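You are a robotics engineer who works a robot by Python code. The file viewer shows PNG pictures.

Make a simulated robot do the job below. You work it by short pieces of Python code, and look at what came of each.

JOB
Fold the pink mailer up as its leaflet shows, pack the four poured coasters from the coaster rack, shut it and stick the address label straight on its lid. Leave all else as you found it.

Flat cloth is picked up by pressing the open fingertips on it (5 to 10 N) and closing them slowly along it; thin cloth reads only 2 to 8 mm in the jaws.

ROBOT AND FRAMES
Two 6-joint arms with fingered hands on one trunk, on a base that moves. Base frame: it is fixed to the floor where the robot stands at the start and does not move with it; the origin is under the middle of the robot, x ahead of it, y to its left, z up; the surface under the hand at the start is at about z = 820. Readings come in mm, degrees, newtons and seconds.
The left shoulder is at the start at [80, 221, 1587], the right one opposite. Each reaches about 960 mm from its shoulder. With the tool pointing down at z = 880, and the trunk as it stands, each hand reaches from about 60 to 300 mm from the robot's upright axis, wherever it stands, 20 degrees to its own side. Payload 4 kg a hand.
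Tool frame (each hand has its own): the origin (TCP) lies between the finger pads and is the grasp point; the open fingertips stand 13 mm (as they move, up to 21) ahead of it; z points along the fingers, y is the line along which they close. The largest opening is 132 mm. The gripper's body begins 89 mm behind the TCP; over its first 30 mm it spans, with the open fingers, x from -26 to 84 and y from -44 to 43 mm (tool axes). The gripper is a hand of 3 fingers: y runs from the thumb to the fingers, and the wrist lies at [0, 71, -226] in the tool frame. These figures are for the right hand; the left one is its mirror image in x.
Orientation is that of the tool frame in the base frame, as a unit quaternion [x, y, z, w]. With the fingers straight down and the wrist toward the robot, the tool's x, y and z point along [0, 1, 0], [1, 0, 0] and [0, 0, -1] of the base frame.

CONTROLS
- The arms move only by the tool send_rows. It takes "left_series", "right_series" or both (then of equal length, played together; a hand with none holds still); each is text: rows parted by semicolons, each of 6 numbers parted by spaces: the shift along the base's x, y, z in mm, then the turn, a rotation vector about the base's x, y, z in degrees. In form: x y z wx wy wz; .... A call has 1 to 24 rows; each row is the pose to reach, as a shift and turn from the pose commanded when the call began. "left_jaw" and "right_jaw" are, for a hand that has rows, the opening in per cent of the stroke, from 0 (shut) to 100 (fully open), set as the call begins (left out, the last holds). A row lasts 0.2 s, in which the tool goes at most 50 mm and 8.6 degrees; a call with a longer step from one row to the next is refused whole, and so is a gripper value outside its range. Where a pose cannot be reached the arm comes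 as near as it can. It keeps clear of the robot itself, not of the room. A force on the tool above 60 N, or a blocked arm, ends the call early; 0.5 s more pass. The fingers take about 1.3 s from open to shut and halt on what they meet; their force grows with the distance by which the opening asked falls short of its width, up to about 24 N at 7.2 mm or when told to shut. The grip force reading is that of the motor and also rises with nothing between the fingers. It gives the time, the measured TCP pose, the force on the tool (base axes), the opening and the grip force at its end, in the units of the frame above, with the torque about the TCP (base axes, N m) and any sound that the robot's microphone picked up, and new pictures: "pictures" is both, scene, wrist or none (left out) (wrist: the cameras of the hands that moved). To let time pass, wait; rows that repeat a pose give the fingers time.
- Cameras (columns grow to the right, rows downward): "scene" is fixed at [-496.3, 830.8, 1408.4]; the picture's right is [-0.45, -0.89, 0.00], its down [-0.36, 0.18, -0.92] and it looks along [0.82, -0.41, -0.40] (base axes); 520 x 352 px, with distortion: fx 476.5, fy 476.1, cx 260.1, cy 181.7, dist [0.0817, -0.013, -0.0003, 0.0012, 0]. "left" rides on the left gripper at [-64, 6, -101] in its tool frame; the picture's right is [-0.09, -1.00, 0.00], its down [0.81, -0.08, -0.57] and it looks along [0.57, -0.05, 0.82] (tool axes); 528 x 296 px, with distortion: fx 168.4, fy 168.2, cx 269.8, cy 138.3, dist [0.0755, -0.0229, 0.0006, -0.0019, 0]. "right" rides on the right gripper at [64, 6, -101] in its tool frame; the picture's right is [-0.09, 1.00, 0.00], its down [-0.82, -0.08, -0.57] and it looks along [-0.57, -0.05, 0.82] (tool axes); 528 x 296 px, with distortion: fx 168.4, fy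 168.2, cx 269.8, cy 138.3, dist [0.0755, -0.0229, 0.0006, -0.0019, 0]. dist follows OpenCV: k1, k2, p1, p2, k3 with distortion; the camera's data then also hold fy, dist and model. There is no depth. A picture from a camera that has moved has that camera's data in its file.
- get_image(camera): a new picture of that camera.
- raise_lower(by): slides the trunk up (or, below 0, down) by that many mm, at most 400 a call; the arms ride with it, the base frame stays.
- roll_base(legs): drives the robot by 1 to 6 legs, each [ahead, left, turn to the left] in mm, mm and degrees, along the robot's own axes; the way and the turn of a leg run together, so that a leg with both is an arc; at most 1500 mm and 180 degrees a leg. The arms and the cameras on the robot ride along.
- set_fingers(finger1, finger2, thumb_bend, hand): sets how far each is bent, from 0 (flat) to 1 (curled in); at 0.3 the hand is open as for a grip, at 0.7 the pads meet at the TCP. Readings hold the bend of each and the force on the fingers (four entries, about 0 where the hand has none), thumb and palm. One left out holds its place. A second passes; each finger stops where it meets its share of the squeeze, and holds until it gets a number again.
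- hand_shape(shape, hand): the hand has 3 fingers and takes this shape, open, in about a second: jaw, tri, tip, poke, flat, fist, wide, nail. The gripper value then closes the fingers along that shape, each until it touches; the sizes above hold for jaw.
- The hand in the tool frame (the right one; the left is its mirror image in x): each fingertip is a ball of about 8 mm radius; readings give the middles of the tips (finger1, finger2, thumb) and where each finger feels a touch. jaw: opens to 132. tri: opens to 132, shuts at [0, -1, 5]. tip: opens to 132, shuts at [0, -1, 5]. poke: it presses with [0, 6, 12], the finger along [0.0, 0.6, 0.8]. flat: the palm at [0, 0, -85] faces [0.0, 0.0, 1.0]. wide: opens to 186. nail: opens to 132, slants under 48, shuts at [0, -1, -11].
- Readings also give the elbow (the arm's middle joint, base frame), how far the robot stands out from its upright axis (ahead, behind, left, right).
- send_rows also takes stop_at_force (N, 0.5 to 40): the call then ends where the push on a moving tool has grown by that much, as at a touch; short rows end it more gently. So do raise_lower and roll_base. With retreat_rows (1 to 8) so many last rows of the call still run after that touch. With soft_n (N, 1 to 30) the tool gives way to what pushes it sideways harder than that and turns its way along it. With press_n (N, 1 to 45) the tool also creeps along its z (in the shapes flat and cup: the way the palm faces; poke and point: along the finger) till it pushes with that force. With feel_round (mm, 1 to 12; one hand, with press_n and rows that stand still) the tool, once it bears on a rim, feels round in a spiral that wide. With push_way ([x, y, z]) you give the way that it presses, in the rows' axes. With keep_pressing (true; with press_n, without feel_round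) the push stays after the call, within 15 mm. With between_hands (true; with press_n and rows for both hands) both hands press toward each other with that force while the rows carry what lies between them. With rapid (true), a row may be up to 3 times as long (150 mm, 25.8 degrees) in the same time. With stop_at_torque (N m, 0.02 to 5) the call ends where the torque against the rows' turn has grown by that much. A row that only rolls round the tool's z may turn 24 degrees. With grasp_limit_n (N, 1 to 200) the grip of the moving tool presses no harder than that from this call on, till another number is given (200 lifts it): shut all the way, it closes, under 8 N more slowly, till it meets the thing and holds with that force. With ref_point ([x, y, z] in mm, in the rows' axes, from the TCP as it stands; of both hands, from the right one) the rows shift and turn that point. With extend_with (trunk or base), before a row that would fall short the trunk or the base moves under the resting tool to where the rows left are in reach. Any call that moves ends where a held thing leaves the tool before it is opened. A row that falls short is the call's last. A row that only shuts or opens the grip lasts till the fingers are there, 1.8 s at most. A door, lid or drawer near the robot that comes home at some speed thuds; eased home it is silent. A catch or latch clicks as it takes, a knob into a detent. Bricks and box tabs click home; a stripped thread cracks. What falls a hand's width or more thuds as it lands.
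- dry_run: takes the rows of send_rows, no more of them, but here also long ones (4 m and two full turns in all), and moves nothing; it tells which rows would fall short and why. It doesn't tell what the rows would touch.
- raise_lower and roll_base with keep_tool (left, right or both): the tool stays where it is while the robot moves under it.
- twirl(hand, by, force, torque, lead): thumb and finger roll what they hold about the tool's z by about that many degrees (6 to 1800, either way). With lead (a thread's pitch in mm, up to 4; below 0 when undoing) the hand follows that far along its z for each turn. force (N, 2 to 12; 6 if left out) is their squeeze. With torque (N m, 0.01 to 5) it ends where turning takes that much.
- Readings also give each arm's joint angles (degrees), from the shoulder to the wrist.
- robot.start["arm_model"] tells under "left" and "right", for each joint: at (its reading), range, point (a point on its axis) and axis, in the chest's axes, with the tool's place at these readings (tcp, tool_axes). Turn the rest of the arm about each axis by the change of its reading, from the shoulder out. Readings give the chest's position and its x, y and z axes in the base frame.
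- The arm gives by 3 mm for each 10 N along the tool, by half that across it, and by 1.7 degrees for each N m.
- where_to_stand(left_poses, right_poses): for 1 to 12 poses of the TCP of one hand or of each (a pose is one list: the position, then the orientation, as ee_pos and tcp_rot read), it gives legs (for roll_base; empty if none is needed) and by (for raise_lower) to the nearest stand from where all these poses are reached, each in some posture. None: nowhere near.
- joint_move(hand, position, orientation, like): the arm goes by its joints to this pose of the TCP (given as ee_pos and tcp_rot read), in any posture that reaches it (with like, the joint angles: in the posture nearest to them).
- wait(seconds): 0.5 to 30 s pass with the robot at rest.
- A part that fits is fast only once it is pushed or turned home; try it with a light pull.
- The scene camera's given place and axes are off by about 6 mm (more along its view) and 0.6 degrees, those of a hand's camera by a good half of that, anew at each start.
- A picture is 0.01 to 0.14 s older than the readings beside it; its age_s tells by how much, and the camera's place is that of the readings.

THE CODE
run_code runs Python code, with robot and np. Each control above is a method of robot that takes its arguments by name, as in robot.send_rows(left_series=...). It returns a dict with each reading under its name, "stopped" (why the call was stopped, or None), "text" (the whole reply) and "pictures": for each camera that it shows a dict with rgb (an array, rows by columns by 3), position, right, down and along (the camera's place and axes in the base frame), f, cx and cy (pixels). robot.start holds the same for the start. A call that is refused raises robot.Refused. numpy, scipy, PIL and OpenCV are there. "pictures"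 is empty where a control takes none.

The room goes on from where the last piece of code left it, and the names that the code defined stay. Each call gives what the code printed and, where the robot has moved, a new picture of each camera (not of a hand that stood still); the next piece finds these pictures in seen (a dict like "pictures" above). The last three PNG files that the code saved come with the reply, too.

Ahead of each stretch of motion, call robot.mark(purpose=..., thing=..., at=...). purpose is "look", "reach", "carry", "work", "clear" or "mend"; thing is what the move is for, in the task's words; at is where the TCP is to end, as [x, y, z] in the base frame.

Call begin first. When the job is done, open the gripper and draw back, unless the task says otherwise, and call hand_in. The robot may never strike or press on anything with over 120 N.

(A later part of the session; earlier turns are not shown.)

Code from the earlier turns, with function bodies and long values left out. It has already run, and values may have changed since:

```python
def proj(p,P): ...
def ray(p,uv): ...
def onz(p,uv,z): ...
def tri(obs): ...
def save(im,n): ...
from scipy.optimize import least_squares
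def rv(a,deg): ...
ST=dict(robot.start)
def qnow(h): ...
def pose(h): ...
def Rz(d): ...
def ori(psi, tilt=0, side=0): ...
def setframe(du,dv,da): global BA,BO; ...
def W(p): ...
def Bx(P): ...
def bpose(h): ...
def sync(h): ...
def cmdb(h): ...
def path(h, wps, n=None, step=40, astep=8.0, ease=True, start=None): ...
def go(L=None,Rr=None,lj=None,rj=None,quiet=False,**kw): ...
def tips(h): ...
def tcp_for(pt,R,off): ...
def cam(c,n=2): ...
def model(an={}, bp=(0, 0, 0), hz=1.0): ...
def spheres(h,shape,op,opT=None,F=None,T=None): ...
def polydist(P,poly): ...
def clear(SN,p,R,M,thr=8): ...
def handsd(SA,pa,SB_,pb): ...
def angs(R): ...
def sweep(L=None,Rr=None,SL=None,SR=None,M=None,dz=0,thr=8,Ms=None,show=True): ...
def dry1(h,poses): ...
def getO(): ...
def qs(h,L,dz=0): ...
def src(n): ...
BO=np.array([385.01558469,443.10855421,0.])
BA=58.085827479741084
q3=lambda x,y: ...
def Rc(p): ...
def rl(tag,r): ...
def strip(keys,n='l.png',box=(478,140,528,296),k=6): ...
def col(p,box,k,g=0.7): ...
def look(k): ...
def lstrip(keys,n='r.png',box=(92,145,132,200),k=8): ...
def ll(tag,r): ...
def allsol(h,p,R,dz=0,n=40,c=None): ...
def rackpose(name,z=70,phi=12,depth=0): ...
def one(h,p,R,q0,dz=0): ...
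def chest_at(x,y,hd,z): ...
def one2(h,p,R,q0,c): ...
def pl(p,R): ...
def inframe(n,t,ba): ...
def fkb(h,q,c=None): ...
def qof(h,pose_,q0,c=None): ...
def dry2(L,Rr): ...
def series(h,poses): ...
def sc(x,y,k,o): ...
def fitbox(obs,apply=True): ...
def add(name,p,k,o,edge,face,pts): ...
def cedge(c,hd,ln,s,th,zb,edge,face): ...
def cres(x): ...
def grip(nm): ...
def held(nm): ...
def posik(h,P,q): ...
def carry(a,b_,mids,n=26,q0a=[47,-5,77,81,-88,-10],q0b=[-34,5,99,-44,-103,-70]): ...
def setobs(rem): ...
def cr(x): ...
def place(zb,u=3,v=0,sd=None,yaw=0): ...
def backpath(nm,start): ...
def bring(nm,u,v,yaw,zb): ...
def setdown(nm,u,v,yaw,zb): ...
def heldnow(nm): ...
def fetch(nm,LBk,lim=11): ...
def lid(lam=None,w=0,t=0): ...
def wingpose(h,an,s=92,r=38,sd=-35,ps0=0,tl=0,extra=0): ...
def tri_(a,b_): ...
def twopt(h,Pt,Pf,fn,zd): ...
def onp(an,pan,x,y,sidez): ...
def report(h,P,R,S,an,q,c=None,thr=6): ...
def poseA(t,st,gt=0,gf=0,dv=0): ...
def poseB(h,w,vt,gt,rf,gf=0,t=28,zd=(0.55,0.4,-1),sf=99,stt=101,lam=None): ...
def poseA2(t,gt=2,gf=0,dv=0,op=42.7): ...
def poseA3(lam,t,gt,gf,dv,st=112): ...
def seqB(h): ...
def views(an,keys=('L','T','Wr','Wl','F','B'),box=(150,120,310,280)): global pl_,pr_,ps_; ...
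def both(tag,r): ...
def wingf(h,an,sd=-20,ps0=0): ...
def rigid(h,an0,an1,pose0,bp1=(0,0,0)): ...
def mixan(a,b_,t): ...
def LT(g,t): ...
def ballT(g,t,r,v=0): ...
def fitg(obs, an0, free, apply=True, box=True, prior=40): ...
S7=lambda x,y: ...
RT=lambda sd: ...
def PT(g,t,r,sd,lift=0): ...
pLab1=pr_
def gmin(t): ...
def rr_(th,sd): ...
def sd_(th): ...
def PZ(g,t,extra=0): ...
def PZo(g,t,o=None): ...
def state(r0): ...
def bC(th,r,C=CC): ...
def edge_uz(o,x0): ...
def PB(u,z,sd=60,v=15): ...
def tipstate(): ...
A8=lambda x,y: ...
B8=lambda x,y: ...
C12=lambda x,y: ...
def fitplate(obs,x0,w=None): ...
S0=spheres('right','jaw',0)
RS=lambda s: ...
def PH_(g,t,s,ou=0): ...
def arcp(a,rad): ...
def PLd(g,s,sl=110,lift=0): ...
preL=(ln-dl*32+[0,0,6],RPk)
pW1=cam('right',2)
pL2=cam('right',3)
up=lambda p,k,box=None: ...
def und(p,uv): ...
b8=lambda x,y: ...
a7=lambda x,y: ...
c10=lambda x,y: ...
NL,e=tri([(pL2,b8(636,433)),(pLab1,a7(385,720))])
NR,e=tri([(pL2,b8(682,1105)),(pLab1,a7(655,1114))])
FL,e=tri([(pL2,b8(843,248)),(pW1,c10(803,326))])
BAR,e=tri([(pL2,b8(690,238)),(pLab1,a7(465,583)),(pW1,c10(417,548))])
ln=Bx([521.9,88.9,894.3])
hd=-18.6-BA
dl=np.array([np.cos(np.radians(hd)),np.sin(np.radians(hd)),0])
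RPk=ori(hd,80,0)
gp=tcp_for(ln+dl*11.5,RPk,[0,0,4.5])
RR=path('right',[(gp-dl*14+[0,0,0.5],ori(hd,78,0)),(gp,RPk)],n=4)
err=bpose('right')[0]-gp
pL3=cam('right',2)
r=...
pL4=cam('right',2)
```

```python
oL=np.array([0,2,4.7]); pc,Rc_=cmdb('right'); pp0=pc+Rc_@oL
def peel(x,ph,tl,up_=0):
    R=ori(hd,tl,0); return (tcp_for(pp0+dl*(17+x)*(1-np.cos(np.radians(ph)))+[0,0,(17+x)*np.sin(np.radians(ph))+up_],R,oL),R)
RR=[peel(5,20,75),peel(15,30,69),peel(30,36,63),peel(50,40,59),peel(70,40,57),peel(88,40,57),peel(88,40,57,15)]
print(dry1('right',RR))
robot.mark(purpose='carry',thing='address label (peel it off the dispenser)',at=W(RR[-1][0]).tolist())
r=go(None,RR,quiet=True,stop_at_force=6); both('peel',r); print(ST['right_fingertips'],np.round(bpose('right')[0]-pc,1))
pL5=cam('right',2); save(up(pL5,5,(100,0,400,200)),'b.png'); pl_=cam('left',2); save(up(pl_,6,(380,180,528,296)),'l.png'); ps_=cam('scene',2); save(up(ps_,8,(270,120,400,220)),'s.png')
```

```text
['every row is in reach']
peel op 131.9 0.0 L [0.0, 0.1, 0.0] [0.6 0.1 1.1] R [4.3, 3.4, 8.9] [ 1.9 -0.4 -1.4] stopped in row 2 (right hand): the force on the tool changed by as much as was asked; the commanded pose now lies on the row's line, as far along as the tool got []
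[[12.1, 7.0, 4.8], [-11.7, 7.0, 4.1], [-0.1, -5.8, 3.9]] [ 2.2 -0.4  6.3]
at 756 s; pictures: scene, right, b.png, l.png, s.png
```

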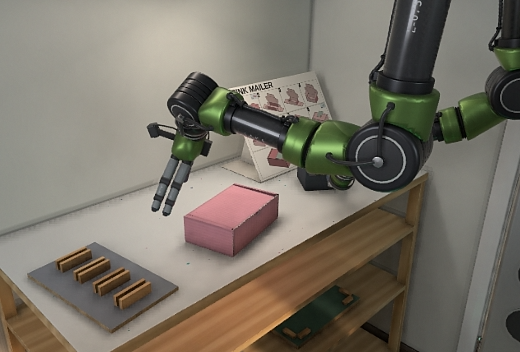

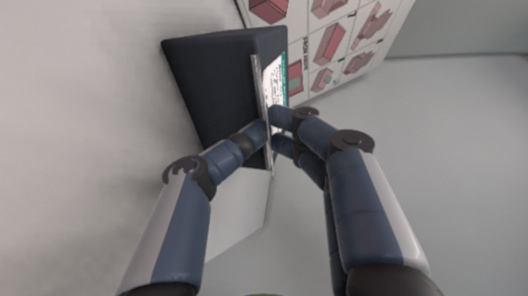

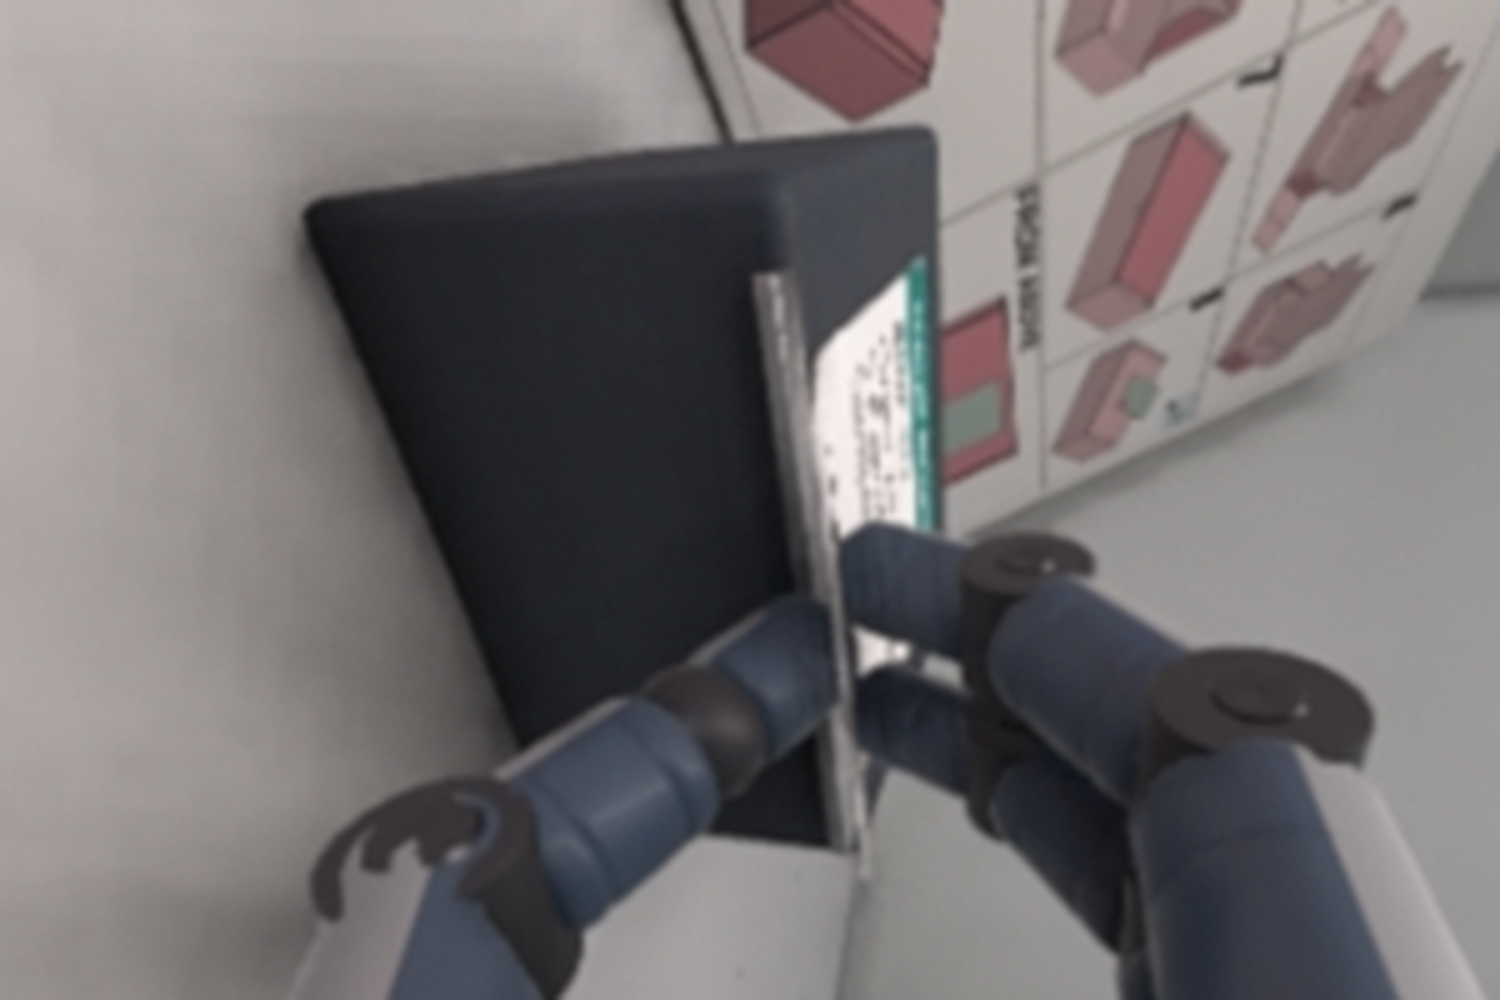

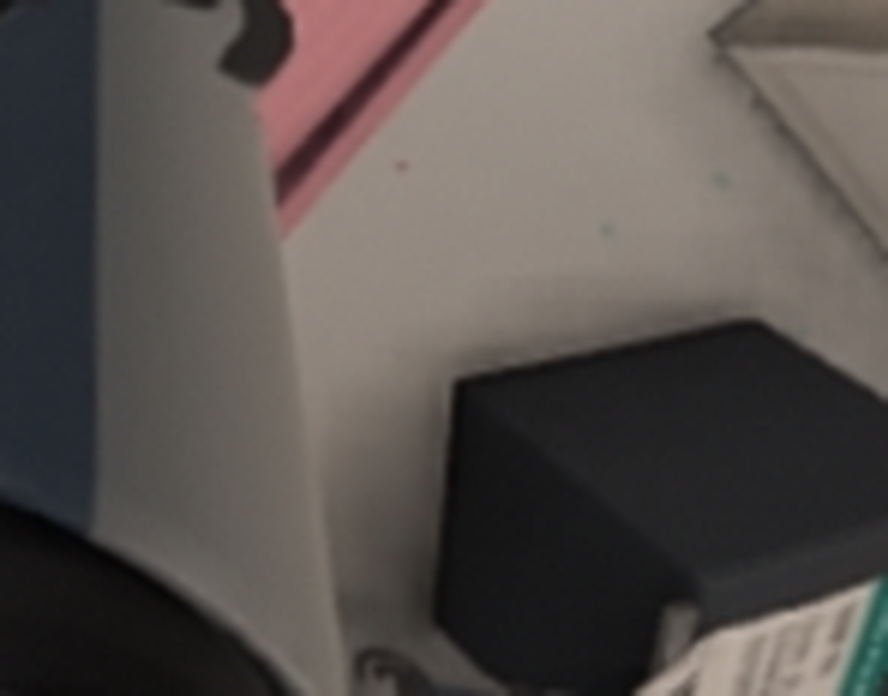

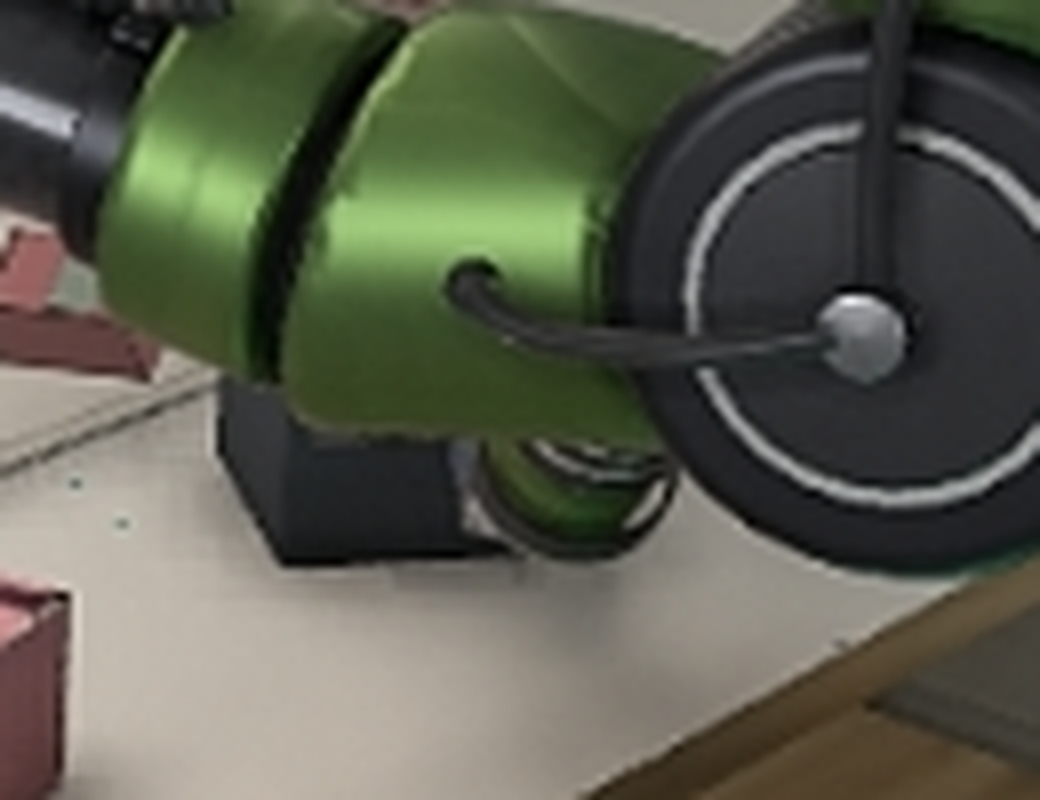

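```python
nl=np.array([-dl[1],dl[0],0]); LC=lambda P: np.round([(P-ln)@dl,(P-ln)@nl,(P-ln)[2]],1)
b5=lambda x,y: sc(x,y,5,(100,0))
def onside(p,uv,n0=38.5):
    v=Rz(BA).T@ray(p,[uv])[0]; o=Bx(p['position']); t=(n0-(o-ln)@nl)/(v@nl); return LC(o+v*t)
print('kink',onside(pL5,b5(818,355)),'near',onside(pL5,b5(812,432)),'far',onside(pL5,b5(922,256)),'green',onside(pL5,b5(905,272)))
print('before',onside(pL3,sc(622,437,5,(130,0))),onside(pL3,sc(680,368,5,(130,0))),onside(pL3,sc(757,260,5,(130,0))))
print([LC(t) for t in tips('right')],angs(bpose('right')[1]),r.get('right_touch'))
save(up(pL5,16,(235,40,300,115)),'b.png')
```

```text
kink [35.2 38.5  0.9] near [ 3.6 38.5  9.6] far [110.3  38.5   1.3] green [93.7 38.5  1.2]
before [-0.6 38.5  0.6] [25.6 38.5  1.8] [102.3  38.5   2.7]
[array([15.2, 13.6, 12.7]), array([ 14.5, -10.2,  12.8]), array([11.1,  1.4,  0.5])] [-51, 75, 0] [[11.3, 0.2, 5.0], [-12.5, 1.2, 3.4], [-0.4, -0.7, 5.9]]
at 756 s; pictures: b.png
```

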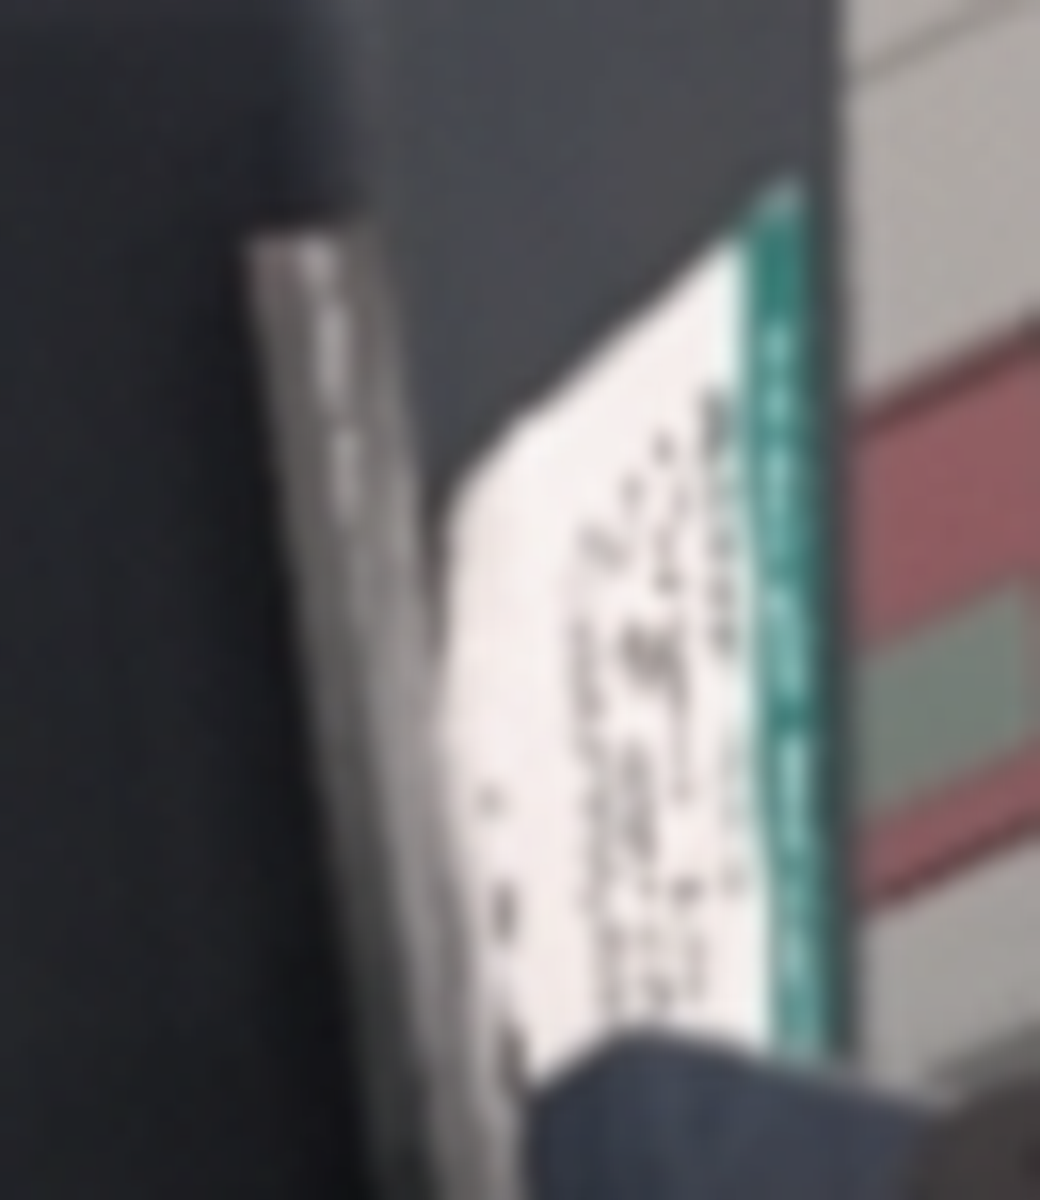

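```python
sync('right'); oL=np.array([0,0.5,4.5]); pc,Rc_=cmdb('right'); c0_=LC(pc+Rc_@oL); print(c0_)
def peel(x,ph,tl,up_=0):
    R=ori(hd,tl,0); L_=24+x; return (tcp_for(ln+dl*(37+x-L_*np.cos(np.radians(ph)))+nl*c0_[1]+[0,0,L_*np.sin(np.radians(ph))+up_],R,oL),R)
RR=[peel(0,30,67),peel(0,46,59),peel(0,62,51),peel(8,65,44),peel(20,65,40),peel(35,65,40),peel(50,65,40),peel(65,65,40),peel(78,65,40),peel(78,65,40,14)]
print(dry1('right',RR),qs('right',RR)[-1])
r=go(None,RR,quiet=True,stop_at_force=7); both('peel',r); print(ST['right_fingertips'],LC(bpose('right')[0]))
pL6=cam('right',2); save(up(pL6,3),'b.png'); pl_=cam('left',2); save(up(pl_,6,(380,160,528,296)),'l.png'); ps_=cam('scene',2); save(up(ps_,8,(270,100,400,220)),'s.png')
```

```text
[13.3  1.5  6.4]
['every row is in reach'] [8, -5, 108, 0, -103, 39]
peel op 131.9 0.0 L [0.0, 0.0, 0.0] [ 0.3  0.6 -0.5] R [4.5, 4.5, 9.1] [ 0.3 -0.5 -0.4] None []
[[12.2, 7.8, 5.3], [-12.0, 7.7, 5.1], [0.4, -5.3, 3.4]] [ 66.9   2.6 108.6]
at 762 s; pictures: scene, right, b.png, l.png, s.png
```

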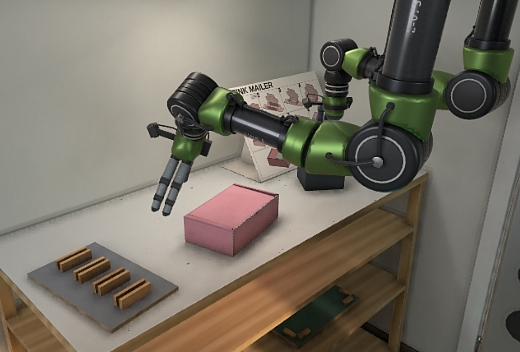

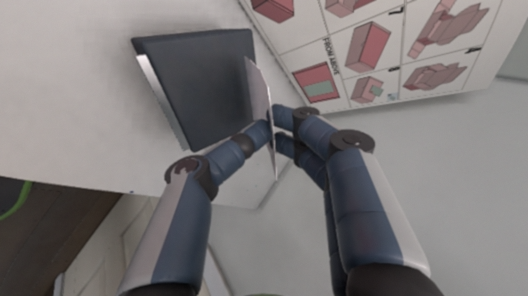

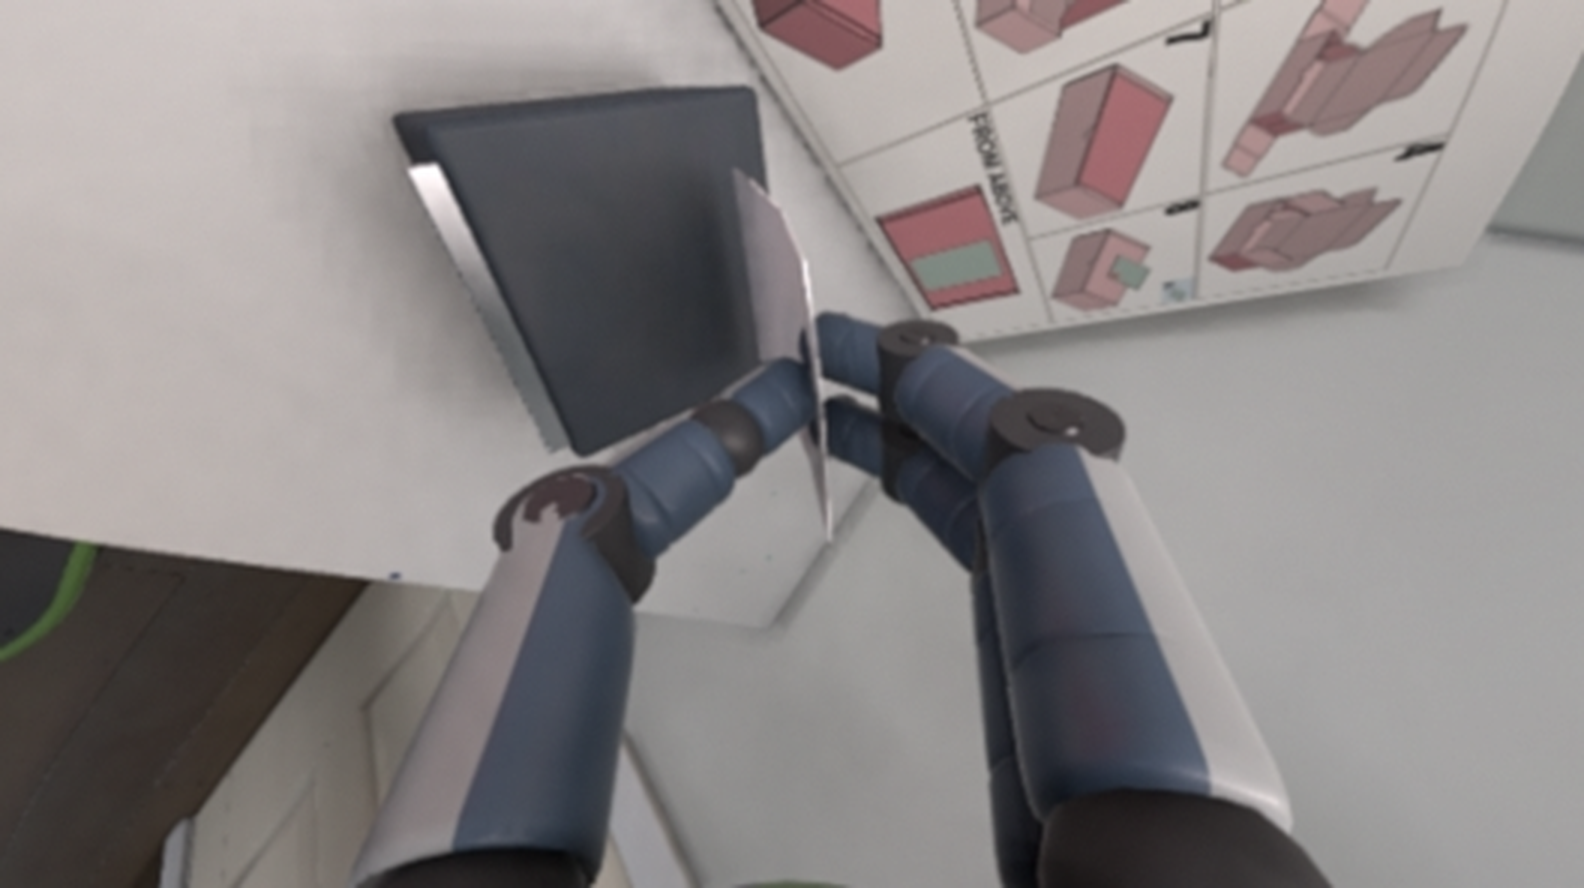

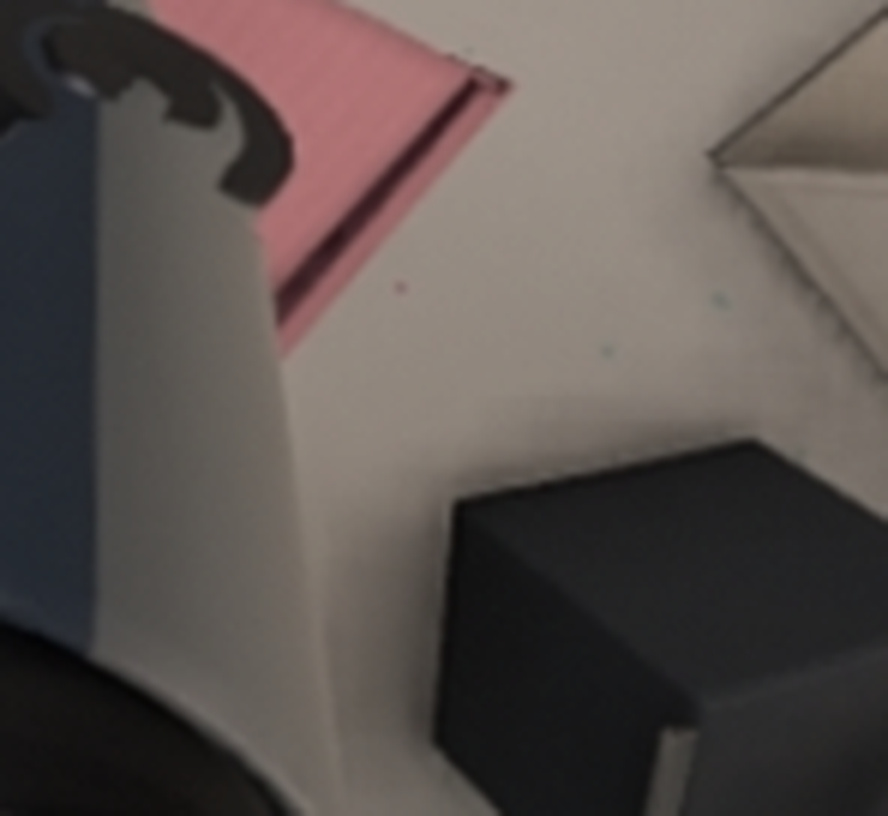

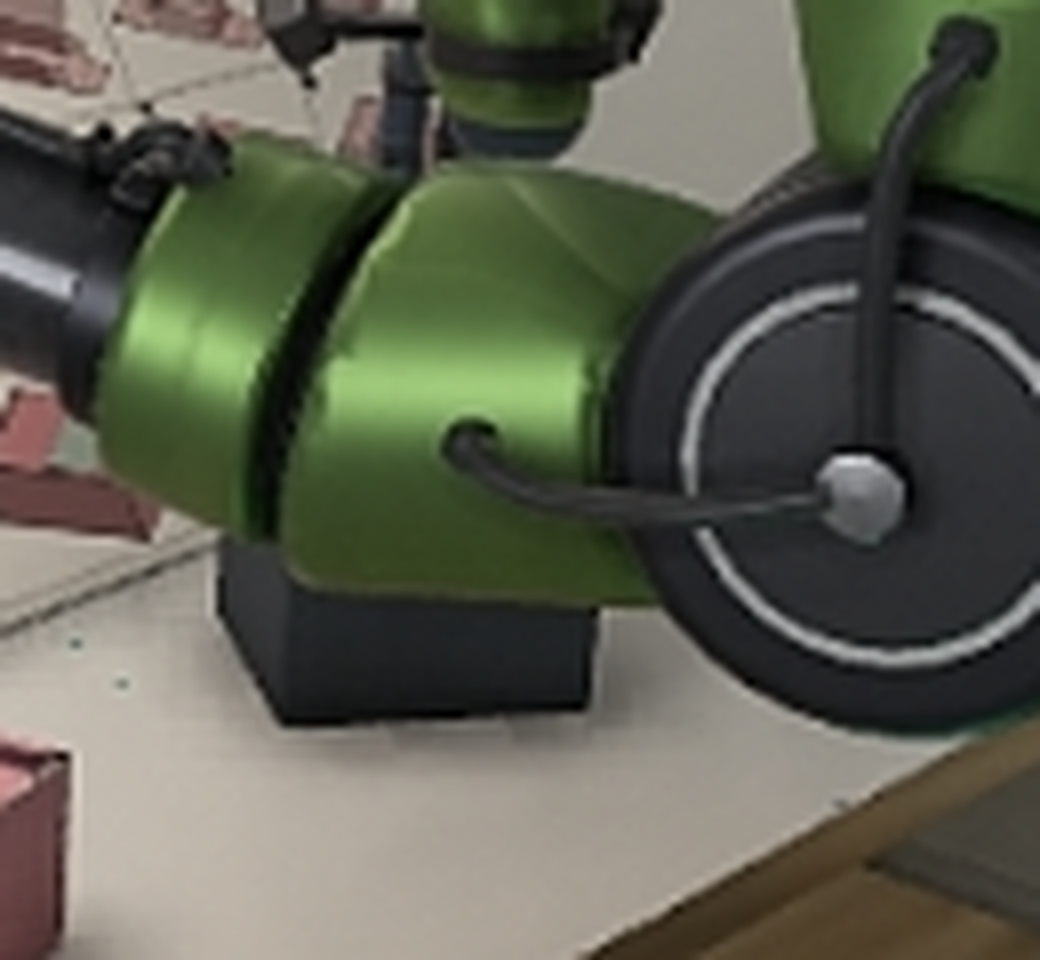

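```python
save(up(pL6,10,(225,45,305,190)),'b.png')
save(up(pl_,6,(270,90,480,230)),'l.png'); save(up(ps_,10,(175,175,290,265)),'s.png')
```

```text
at 762 s; pictures: b.png, l.png, s.png
```

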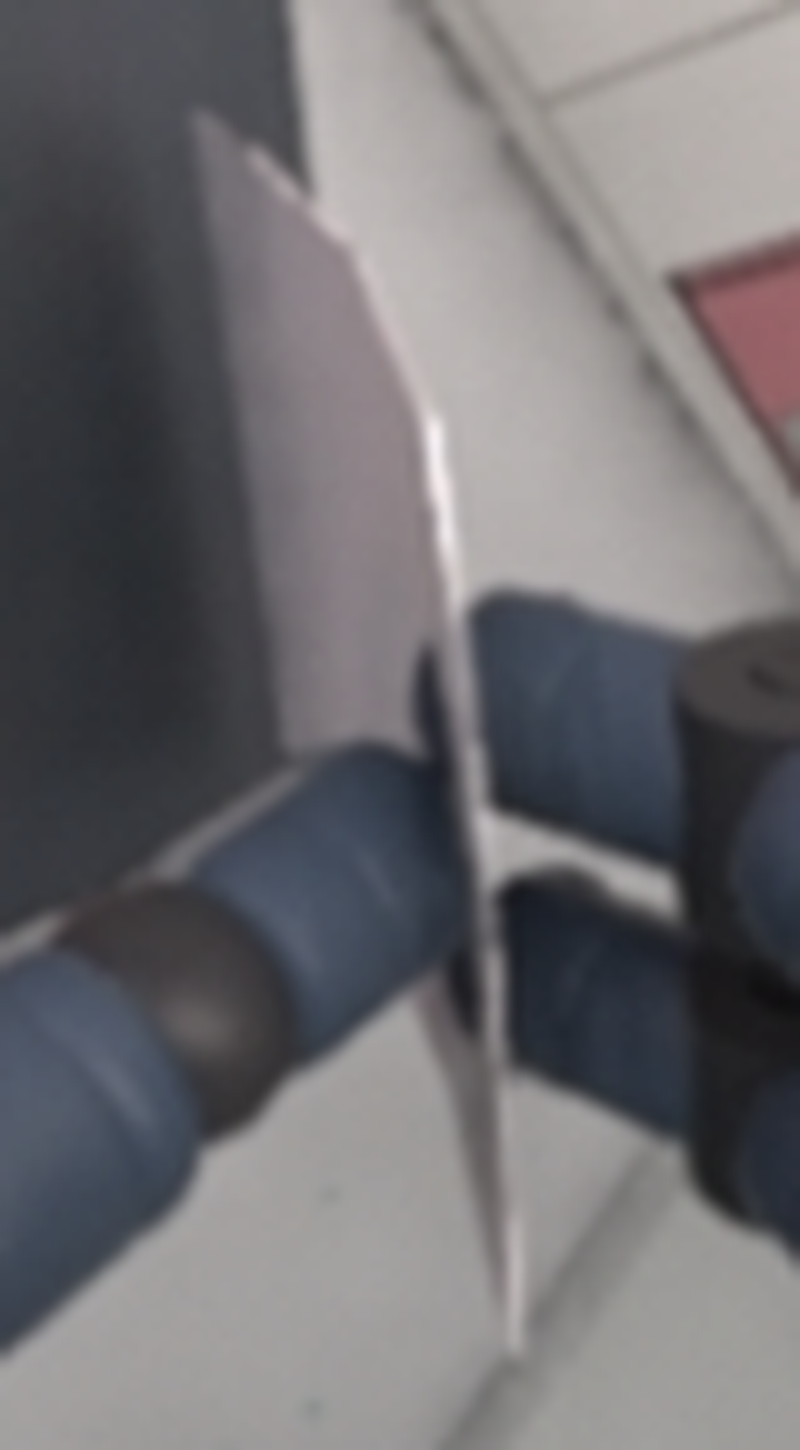

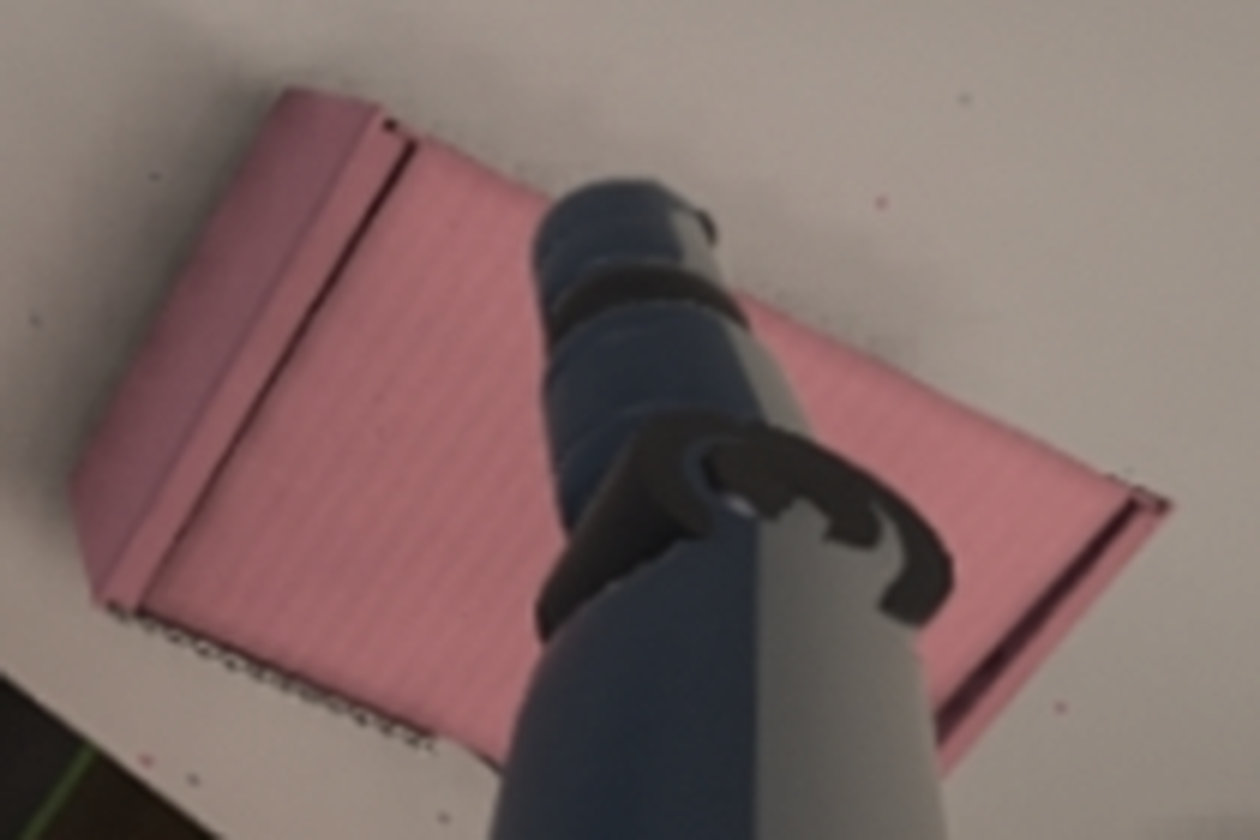

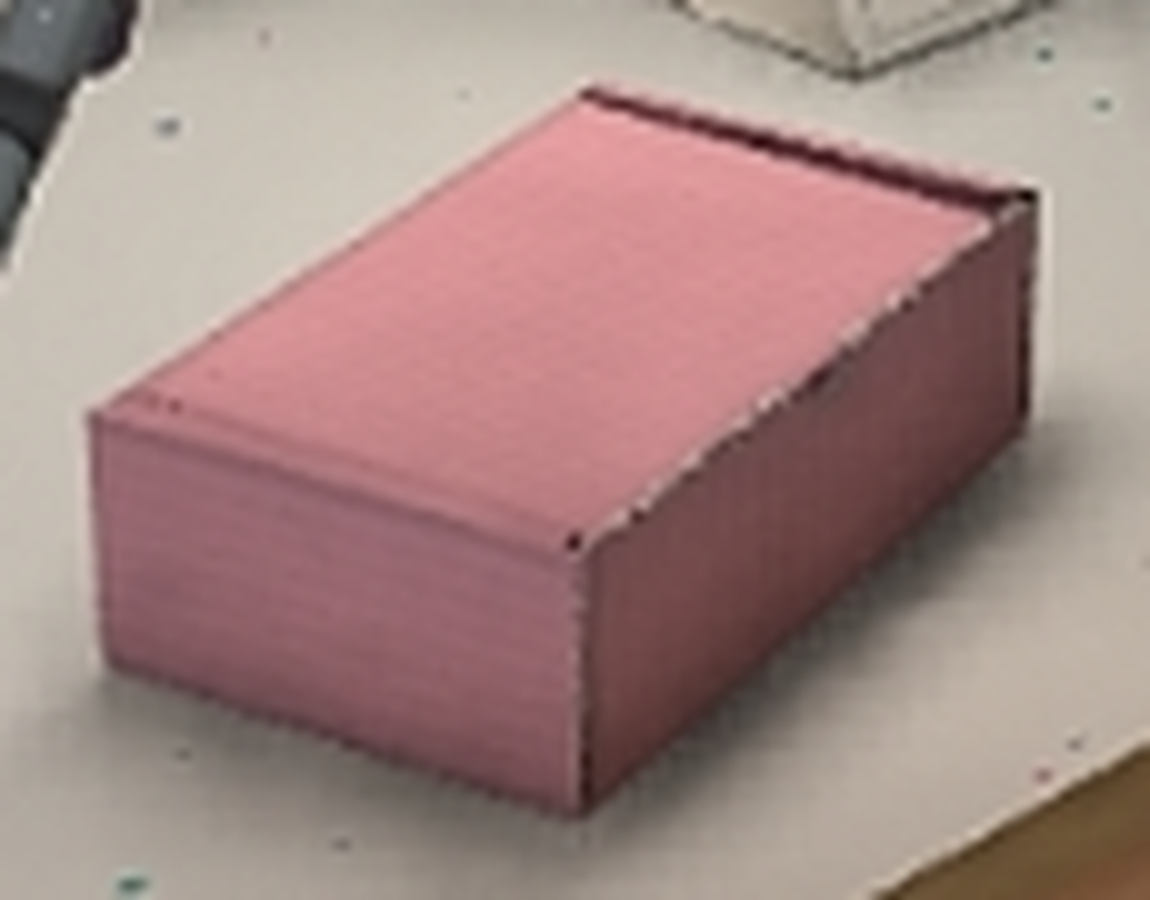

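```python
l6=lambda x,y: sc(x,y,6,(270,90)); s10=lambda x,y: sc(x,y,10,(175,175))
fitbox([(pl_,l6(380,104),(68,109.5,70)),(pl_,l6(1176,506),(68,-109.5,70)),(pl_,l6(93,600),(-68,109.5,70)),(pl_,l6(286,87),(68,109.5,0)),(pl_,l6(70,485),(-68,109.5,0)),
 (ps_,s10(580,820),(-68,109.5,0)),(ps_,s10(105,665),(68,109.5,0)),(ps_,s10(85,413),(68,109.5,70)),(ps_,s10(1040,190),(-68,-109.5,70)),(ps_,s10(590,82),(68,-109.5,70)),(pW1,q3(634,247),(-68,-109.5,70))]); print(BO,BA)
WL=38.5; SL_=38
def labpts(x,s,w):
    # x: lateral, y0, z of near end, yaw, roll, a1,a2,a3 (droop toward -y) -> tool frame
    P=np.zeros(3); a=0
    for i in range(3):
        a+=x[5+i]; d=np.clip(s-i*SL_,0,SL_); P=P+d*np.array([0,-np.sin(np.radians(a)),np.cos(np.radians(a))])
    return rv([0,1,0],x[3])@rv([0,0,1],x[4])@(P+[w,0,0])+x[:3]
def fitlab(obs,pz,x0):
    Pw,Rw=pz
    def res(x):
        r=[]
        for o in obs:
            p,uv=o[:2]
            if len(o)==3: r+=list(proj(p,Pw+Rw@labpts(x,*o[2]))-uv)
            else:
                c=proj(p,np.array([Pw+Rw@labpts(x,*(np.array(o[2])+(np.array(o[3])-o[2])*t)) for t in np.linspace(0,1,40)])); i=min(np.linalg.norm(c-uv,axis=1).argmin(),38)
                d=c[i+1]-c[i]; d/=np.linalg.norm(d); e=uv-c[i]; r+=[d[0]*e[1]-d[1]*e[0],0]
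        return np.r_[r,(x[0]+1.5)/3,(x[2]+7.5)/3,x[3]/4]
    s=least_squares(res,x0,loss='soft_l1'); print(np.round(s.x,1),'err',np.round(np.linalg.norm(s.fun[:-3].reshape(-1,2),axis=1),1).tolist()); return s.x
t10=lambda x,y: sc(x,y,10,(225,45))
xl=fitlab([(pL6,t10(432,408),(0,WL)),(pL6,t10(515,1355),(0,-WL)),(pL6,t10(352,250),(38,WL)),(pL6,t10(255,150),(76,WL)),(pL6,t10(197,108),(114,WL)),(pL6,t10(285,750),(114,WL),(114,-WL)),(pL6,t10(415,1000),(0,-WL),(114,-WL))],pose('right'),[-1.5,1,-7.5,0,0,3,8,3])
Pw,Rw=pose('right'); print('far end',np.round(labpts(xl,114,0),1),np.round(Bx(Pw+Rw@labpts(xl,114,0)),1))
```

```text
du,dv,da [-0.7 -1.1  1.3] err [[0.4, 0.1], [1.2, -0.3], [-0.0, 1.7], [-0.4, -0.7], [-0.7, -0.5], [0.3, 0.4], [-0.4, 0.2], [-0.0, -0.5], [-0.3, -0.3], [-0.1, -0.4], [-0.2, 0.5]]
[456.86927343 416.39643431   0.        ] 33.36941661242233
[-3.2  1.8 -6.2 -0.5  0.4  9.2  6.8  0.2] err [0.3, 0.2, 0.2, 1.0, 1.0, 0.7, 0.3]
far end [ -4.1 -25.3 104.4] [ -57.2 -400.6   86.1]
at 762 s; pictures: none, as the robot has not moved
```

```python
setframe(0,0,-0.4); sync('left'); sync('right'); hd=-18.6-BA
oLab=np.array([-3.4,0.3,4.7]); UF=58.5; VL=-16; ZL=69.3
def layp(k,tl,lift=0,du=0,dv=0,yaw=0.5):
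    al=np.radians(99-tl); R=ori(-yaw*0+YAW,tl,0); dx=np.sqrt(76**2-k**2)+27*np.cos(al)
    return (tcp_for([UF-dx+du,VL+dv,ZL+k+27*np.sin(al)+lift],R,oLab),R)
YAW=0.5; hovR=layp(45,78,12)
RR=path('right',[(np.array([-105,-310,172.]),ori(-46,56,0)),(np.array([-88,-160,156.]),ori(-22,73,0)),hovR],step=40,astep=7)
RLp=ori(95,0,0); Sl40=spheres('left','jaw',40); hovL=(np.array([58,10,150.]),RLp)
LL=path('left',[hovL],n=len(RR))
print(len(RR),qs('right',RR)[::3],qs('left',LL)[-1]); M12=model(LT(-0.5,90))
sweep(LL,RR,Sl40,S0,M12,thr=10); print(dry2(LL,RR))
O_=getO(); 
for p,R in RR:
    c=np.array([p+R@labpts(np.r_[xl[:5],9.5,12,3],s,w) for s in(0,76,114) for w in(-WL,WL)])
    print(np.round(c[:,2].min()),{k:round(polydist(c,v).min()) for k,v in O_.items() if v.ndim==2 and k.startswith('leaf')},end='; ')
print({k:np.round(v).astype(int).tolist() for k,v in O_.items() if not k.startswith('ra')})
fin=layp(1.5,60); print(np.round(fin[0],1),clear(S0,*fin,M12,6),clear(spheres('right','jaw',10),*fin,M12,6))
pressL=(np.array([40,VL,ZL+12.5]),RLp); print(handsd(Sl40,pressL,S0,fin),one('left',*pressL,qnow('left')),one('left',[-38,VL,82],RLp,qnow('left')))
```

```text
, [48, -600, 102], [56, -603, 116], [64, -605, 130], [72, -608, 143], [80, -610, 157], [88, -612, 171], [96, -615, 185], [103, -617, 199], [111, -620, 212], [119, -622, 226], [127, -624, 240], [135, -627, 254], [143, -629, 268], [-12, -600, 6], [-4, -602, 19], [4, -605, 33], [12, -607, 47], [20, -609, 61], [28, -612, 75], [36, -614, 88], [43, -617, 102], [51, -619, 116], [59, -621, 130], [67, -624, 143], [75, -626, 157], [83, -629, 171], [91, -631, 185], [98, -633, 199], [106, -636, 212], [114, -638, 226], [122, -641, 240], [130, -643, 254], [138, -645, 268], [-17, -616, 6], [-9, -618, 19], [-1, -621, 33], [7, -623, 47],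 [15, -626, 61], [23, -628, 75], [31, -630, 88], [38, -633, 102], [46, -635, 116], [54, -638, 130], [62, -640, 143], [70, -642, 157], [78, -645, 171], [86, -647, 185], [93, -650, 199], [101, -652, 212], [109, -654, 226], [117, -657, 240], [125, -659, 254], [133, -662, 268], [-22, -632, 6], [-14, -635, 19], [-6, -637, 33], [2, -640, 47], [10, -642, 61], [18, -644, 75], [26, -647, 88], [33, -649, 102], [41, -652, 116], [49, -654, 130], [57, -656, 143], [65, -659, 157], [73, -661, 171], [81, -664, 185], [89, -666, 199], [96, -668, 212], [104, -671, 226], [112, -673, 240], [120, -675, 254], [128, -678, 268], [-27, -649, 6], [-19, -651, 19], [-11, -653, 33], [-3, -656, 47], [5, -658, 61], [13, -661, 75], [21, -663, 88], [29, -665, 102], [36, -668, 116], [44, -670, 130], [52, -673, 143], [60, -675, 157], [68, -677, 171], [76, -680, 185], [84, -682, 199], [91, -685, 212], [99, -687, 226], [107, -689, 240], [115, -692, 254], [123, -694, 268], [-31, -665, 6], [-24, -667, 19], [-16, -670, 33], [-8, -672, 47], [0, -674, 61], [8, -677, 75], [16, -679, 88], [24, -682, 102], [31, -684, 116], [39, -686, 130], [47, -689, 143], [55, -691, 157], [63, -694, 171], [71, -696, 185], [79, -698, 199], [86, -701, 212], [94, -703, 226], [102, -706, 240], [110, -708, 254], [118, -710, 268]], 'disp': [[-57, -297, 20], [-47, -309, 20], [-38, -321, 20], [-29, -333, 20], [-20, -345, 20], [-11, -356, 20], [-2, -368, 20], [8, -380, 20], [-68, -306, 20], [-59, -318, 20], [-50, -330, 20], [-41, -342, 20], [-32, -354, 20], [-23, -365, 20], [-13, -377, 20], [-4, -389, 20], [-80, -315, 20], [-71, -327, 20], [-62, -339, 20], [-53, -351, 20], [-43, -363, 20], [-34, -374, 20], [-25, -386, 20], [-16, -398, 20], [-92, -324, 20], [-83, -336, 20], [-74, -348, 20], [-64, -360, 20], [-55, -372, 20], [-46, -384, 20],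 [-37, -395, 20], [-28, -407, 20], [-104, -334, 20], [-95, -345, 20], [-85, -357, 20], [-76, -369, 20], [-67, -381, 20], [-58, -393, 20], [-49, -404, 20], [-40, -416, 20], [-115, -343, 20], [-106, -354, 20], [-97, -366, 20], [-88, -378, 20], [-79, -390, 20], [-70, -402, 20], [-60, -414, 20], [-51, -425, 20], [-127, -352, 20], [-118, -364, 20], [-109, -375, 20], [-100, -387, 20], [-91, -399, 20], [-81, -411, 20], [-72, -423, 20], [-63, -434, 20], [-139, -361, 20], [-130, -373, 20], [-121, -384, 20], [-112, -396, 20], [-102, -408, 20], [-93, -420, 20], [-84, -432, 20], [-75, -444, 20], [-151, -370, 20], [-142, -382, 20], [-132, -394, 20], [-123, -405, 20], [-114, -417, 20], [-105, -429, 20], [-96, -441, 20], [-87, -453, 20], [-57, -297, 45], [-47, -309, 45], [-38, -321, 45], [-29, -333, 45], [-20, -345, 45], [-11, -356, 45], [-2, -368, 45], [8, -380, 45], [-68, -306, 45], [-59, -318, 45], [-50, -330, 45], [-41, -342, 45], [-32, -354, 45], [-23, -365, 45], [-13, -377, 45], [-4, -389, 45], [-80, -315, 45], [-71, -327, 45], [-62, -339, 45], [-53, -351, 45], [-43, -363, 45], [-34, -374, 45], [-25, -386, 45], [-16, -398, 45], [-92, -324, 45], [-83, -336, 45], [-74, -348, 45], [-64, -360, 45], [-55, -372, 45], [-46, -384, 45], [-37, -395, 45], [-28, -407, 45], [-104, -334, 45], [-95, -345, 45], [-85, -357, 45], [-76, -369, 45], [-67, -381, 45], [-58, -393, 45], [-49, -404, 45], [-40, -416, 45], [-115, -343, 45], [-106, -354, 45], [-97, -366, 45], [-88, -378, 45], [-79, -390, 45], [-70, -402, 45], [-60, -414, 45], [-51, -425, 45], [-127, -352, 45], [-118, -364, 45], [-109, -375, 45], [-100, -387, 45], [-91, -399, 45], [-81, -411, 45], [-72, -423, 45], [-63, -434, 45], [-139, -361, 45], [-130, -373, 45], [-121, -384, 45], [-112, -396, 45], [-102, -408, 45], [-93, -420, 45], [-84,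 -432, 45], [-75, -444, 45], [-151, -370, 45], [-142, -382, 45], [-132, -394, 45], [-123, -405, 45], [-114, -417, 45], [-105, -429, 45], [-96, -441, 45], [-87, -453, 45], [-57, -297, 73], [-47, -309, 73], [-38, -321, 73], [-29, -333, 73], [-20, -345, 73], [-11, -356, 73], [-2, -368, 73], [8, -380, 73], [-68, -306, 73], [-59, -318, 73], [-50, -330, 73], [-41, -342, 73], [-32, -354, 73], [-23, -365, 73], [-13, -377, 73], [-4, -389, 73], [-80, -315, 73], [-71, -327, 73], [-62, -339, 73], [-53, -351, 73], [-43, -363, 73], [-34, -374, 73], [-25, -386, 73], [-16, -398, 73], [-92, -324, 73], [-83, -336, 73], [-74, -348, 73], [-64, -360, 73], [-55, -372, 73], [-46, -384, 73], [-37, -395, 73], [-28, -407, 73], [-104, -334, 73], [-95, -345, 73], [-85, -357, 73], [-76, -369, 73], [-67, -381, 73], [-58, -393, 73], [-49, -404, 73], [-40, -416, 73], [-115, -343, 73], [-106, -354, 73], [-97, -366, 73], [-88, -378, 73], [-79, -390, 73], [-70, -402, 73], [-60, -414, 73], [-51, -425, 73], [-127, -352, 73], [-118, -364, 73], [-109, -375, 73], [-100, -387, 73], [-91, -399, 73], [-81, -411, 73], [-72, -423, 73], [-63, -434, 73], [-139, -361, 73], [-130, -373, 73], [-121, -384, 73], [-112, -396, 73], [-102, -408, 73], [-93, -420, 73], [-84, -432, 73], [-75, -444, 73], [-151, -370, 73], [-142, -382, 73], [-132, -394, 73], [-123, -405, 73], [-114, -417, 73], [-105, -429, 73], [-96, -441, 73], [-87, -453, 73], [-94, -284, 75], [-86, -293, 75], [-79, -302, 75], [-71, -311, 75], [-64, -320, 75], [-57, -329, 75], [-49, -337, 75], [-42, -346, 75], [-34, -355, 75], [-104, -292, 75], [-96, -301, 75], [-89, -310, 75], [-81, -318, 75], [-74, -327, 75], [-67, -336, 75], [-59, -345, 75], [-52, -354, 75], [-44, -363, 75], [-114, -299, 75], [-106, -308, 75], [-99, -317, 75], [-91, -326, 75], [-84, -335, 75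], [-77, -344, 75], [-69, -353, 75], [-62, -362, 75], [-54, -371, 75], [-124, -307, 75], [-116, -316, 75], [-109, -325, 75], [-102, -334, 75], [-94, -343, 75], [-87, -352, 75], [-79, -361, 75], [-72, -370, 75], [-65, -379, 75], [-134, -315, 75], [-126, -324, 75], [-119, -333, 75], [-112, -342, 75], [-104, -351, 75], [-97, -360, 75], [-89, -368, 75], [-82, -377, 75], [-75, -386, 75], [-144, -323, 75], [-136, -332, 75], [-129, -341, 75], [-122, -349, 75], [-114, -358, 75], [-107, -367, 75], [-99, -376, 75], [-92, -385, 75], [-85, -394, 75], [-154, -330, 75], [-146, -339, 75], [-139, -348, 75], [-132, -357, 75], [-124, -366, 75], [-117, -375, 75], [-109, -384, 75], [-102, -393, 75], [-95, -402, 75]], 'coast': [[-1, 305, 31], [0, 316, 31], [2, 327, 31], [3, 338, 31], [5, 349, 31], [6, 360, 31], [8, 371, 31], [22, 302, 31], [24, 313, 31], [26, 324, 31], [27, 335, 31], [29, 346, 31], [30, 356, 31], [32, 367, 31], [64, 297, 31], [65, 308, 31], [67, 318, 31], [68, 329, 31], [70, 340, 31], [71, 351, 31], [73, 362, 31], [87, 293, 31], [89, 304, 31], [90, 315, 31], [92, 326, 31], [93, 337, 31], [95, 348, 31], [97, 359, 31], [129, 288, 31], [130, 298, 31], [132, 309, 31], [133, 320, 31], [135, 331, 31], [137, 342, 31], [138, 353, 31], [153, 284, 31], [154, 295, 31], [156, 306, 31], [157, 317, 31], [159, 328, 31], [160, 339, 31], [162, 350, 31], [193, 279, 31], [195, 290, 31], [196, 301, 31], [198, 312, 31], [199, 323, 31], [201, 333, 31], [202, 344, 31], [217, 276, 31], [218, 287, 31], [220, 297, 31], [221, 308, 31], [223, 319, 31], [224, 330, 31], [226, 341, 31]]}
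[-42.7 -12.6  89.9] {('th2', 'F'): -0.3, ('thtip', 'L'): 4.4, ('th3', 'L'): 3.9, ('th2', 'L'): 2.5, ('th3', 'T'): 5.7, ('th2', 'T'): 2.5} {('th3', 'F'): 1.6, ('th2', 'F'): -3.2, ('thtip', 'L'): 0.1, ('th3', 'L'): -0.2, ('th2', 'L'): -1.2, ('th3', 'T'): 1.2, ('th2', 'T'): -1.2}
(44.9, 'f22', 'f1tip') ([-15, 21, 60, 39, -67, 103], 47, [237, 177]) ([-18, 8, 78, 37, -69, 110], 46, [159, 192])
at 762 s; pictures: scene
```

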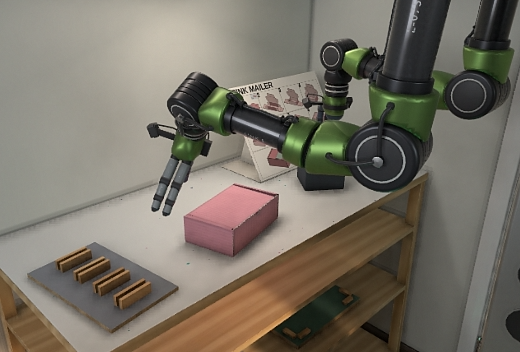

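```python
print(len(RR),qs('right',RR)[::3],qs('left',LL)[-1]); sweep(LL,RR,Sl40,S0,M12,thr=10); print(dry2(LL,RR))
lk=[k for k in O_ if k.startswith('leaf')][0]
for p,R in RR:
    c=np.array([p+R@labpts(np.r_[xl[:5],9.5,12,3],s,w) for s in(0,76,114) for w in(-WL,0,WL)])
    print(int(c[:,2].min()),int(np.linalg.norm(c[:,None]-O_[lk][None],axis=2).min()),end='; ')
for tl in(55,50):
    fin=layp(2,tl); print('\n',tl,np.round(fin[0],1),clear(S0,*fin,M12,6),clear(spheres('right','jaw',10),*fin,M12,4),handsd(Sl40,pressL,S0,fin),one('right',*fin,[-40,0,80,0,-80,35]))
print(dry2(LL+[pressL],RR+[fin]))
```

```text
11 [[2, -11, 111, -4, -96, 42], [-18, -20, 110, -17, -76, 53], [-38, -20, 102, -29, -65, 63], [-45, -12, 91, -31, -55, 57]] [-11, 20, 72, 38, -78, 108]
11 rows {}
  end q {'left': [-11, 20, 72, 38, -78, 108], 'right': [-46, -8, 86, -31, -52, 54]}
['every row is in reach']
83 117; 85 123; 87 128; 87 130; 89 133; 91 143; 93 146; 90 150; 87 168; 84 197; 82 234; 
 55 [-40.9 -12.6  92.5] {('th2', 'F'): 4.4} {('th2', 'F'): 1.4, ('thtip', 'L'): 3.1, ('th3', 'L'): 3.3, ('th2', 'L'): 3.3, ('th2', 'T'): 3.3} (42.8, 'f22', 'f1tip') ([-40, -3, 86, -9, -71, 37], 44, [89, -211])

 50 [-39.  -12.6  94.5] {} {} (40.7, 'f22', 'f1tip') ([-38, -1, 86, -6, -77, 34], 38, [99, -203])
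['every row is in reach']
at 762 s; pictures: scene
```

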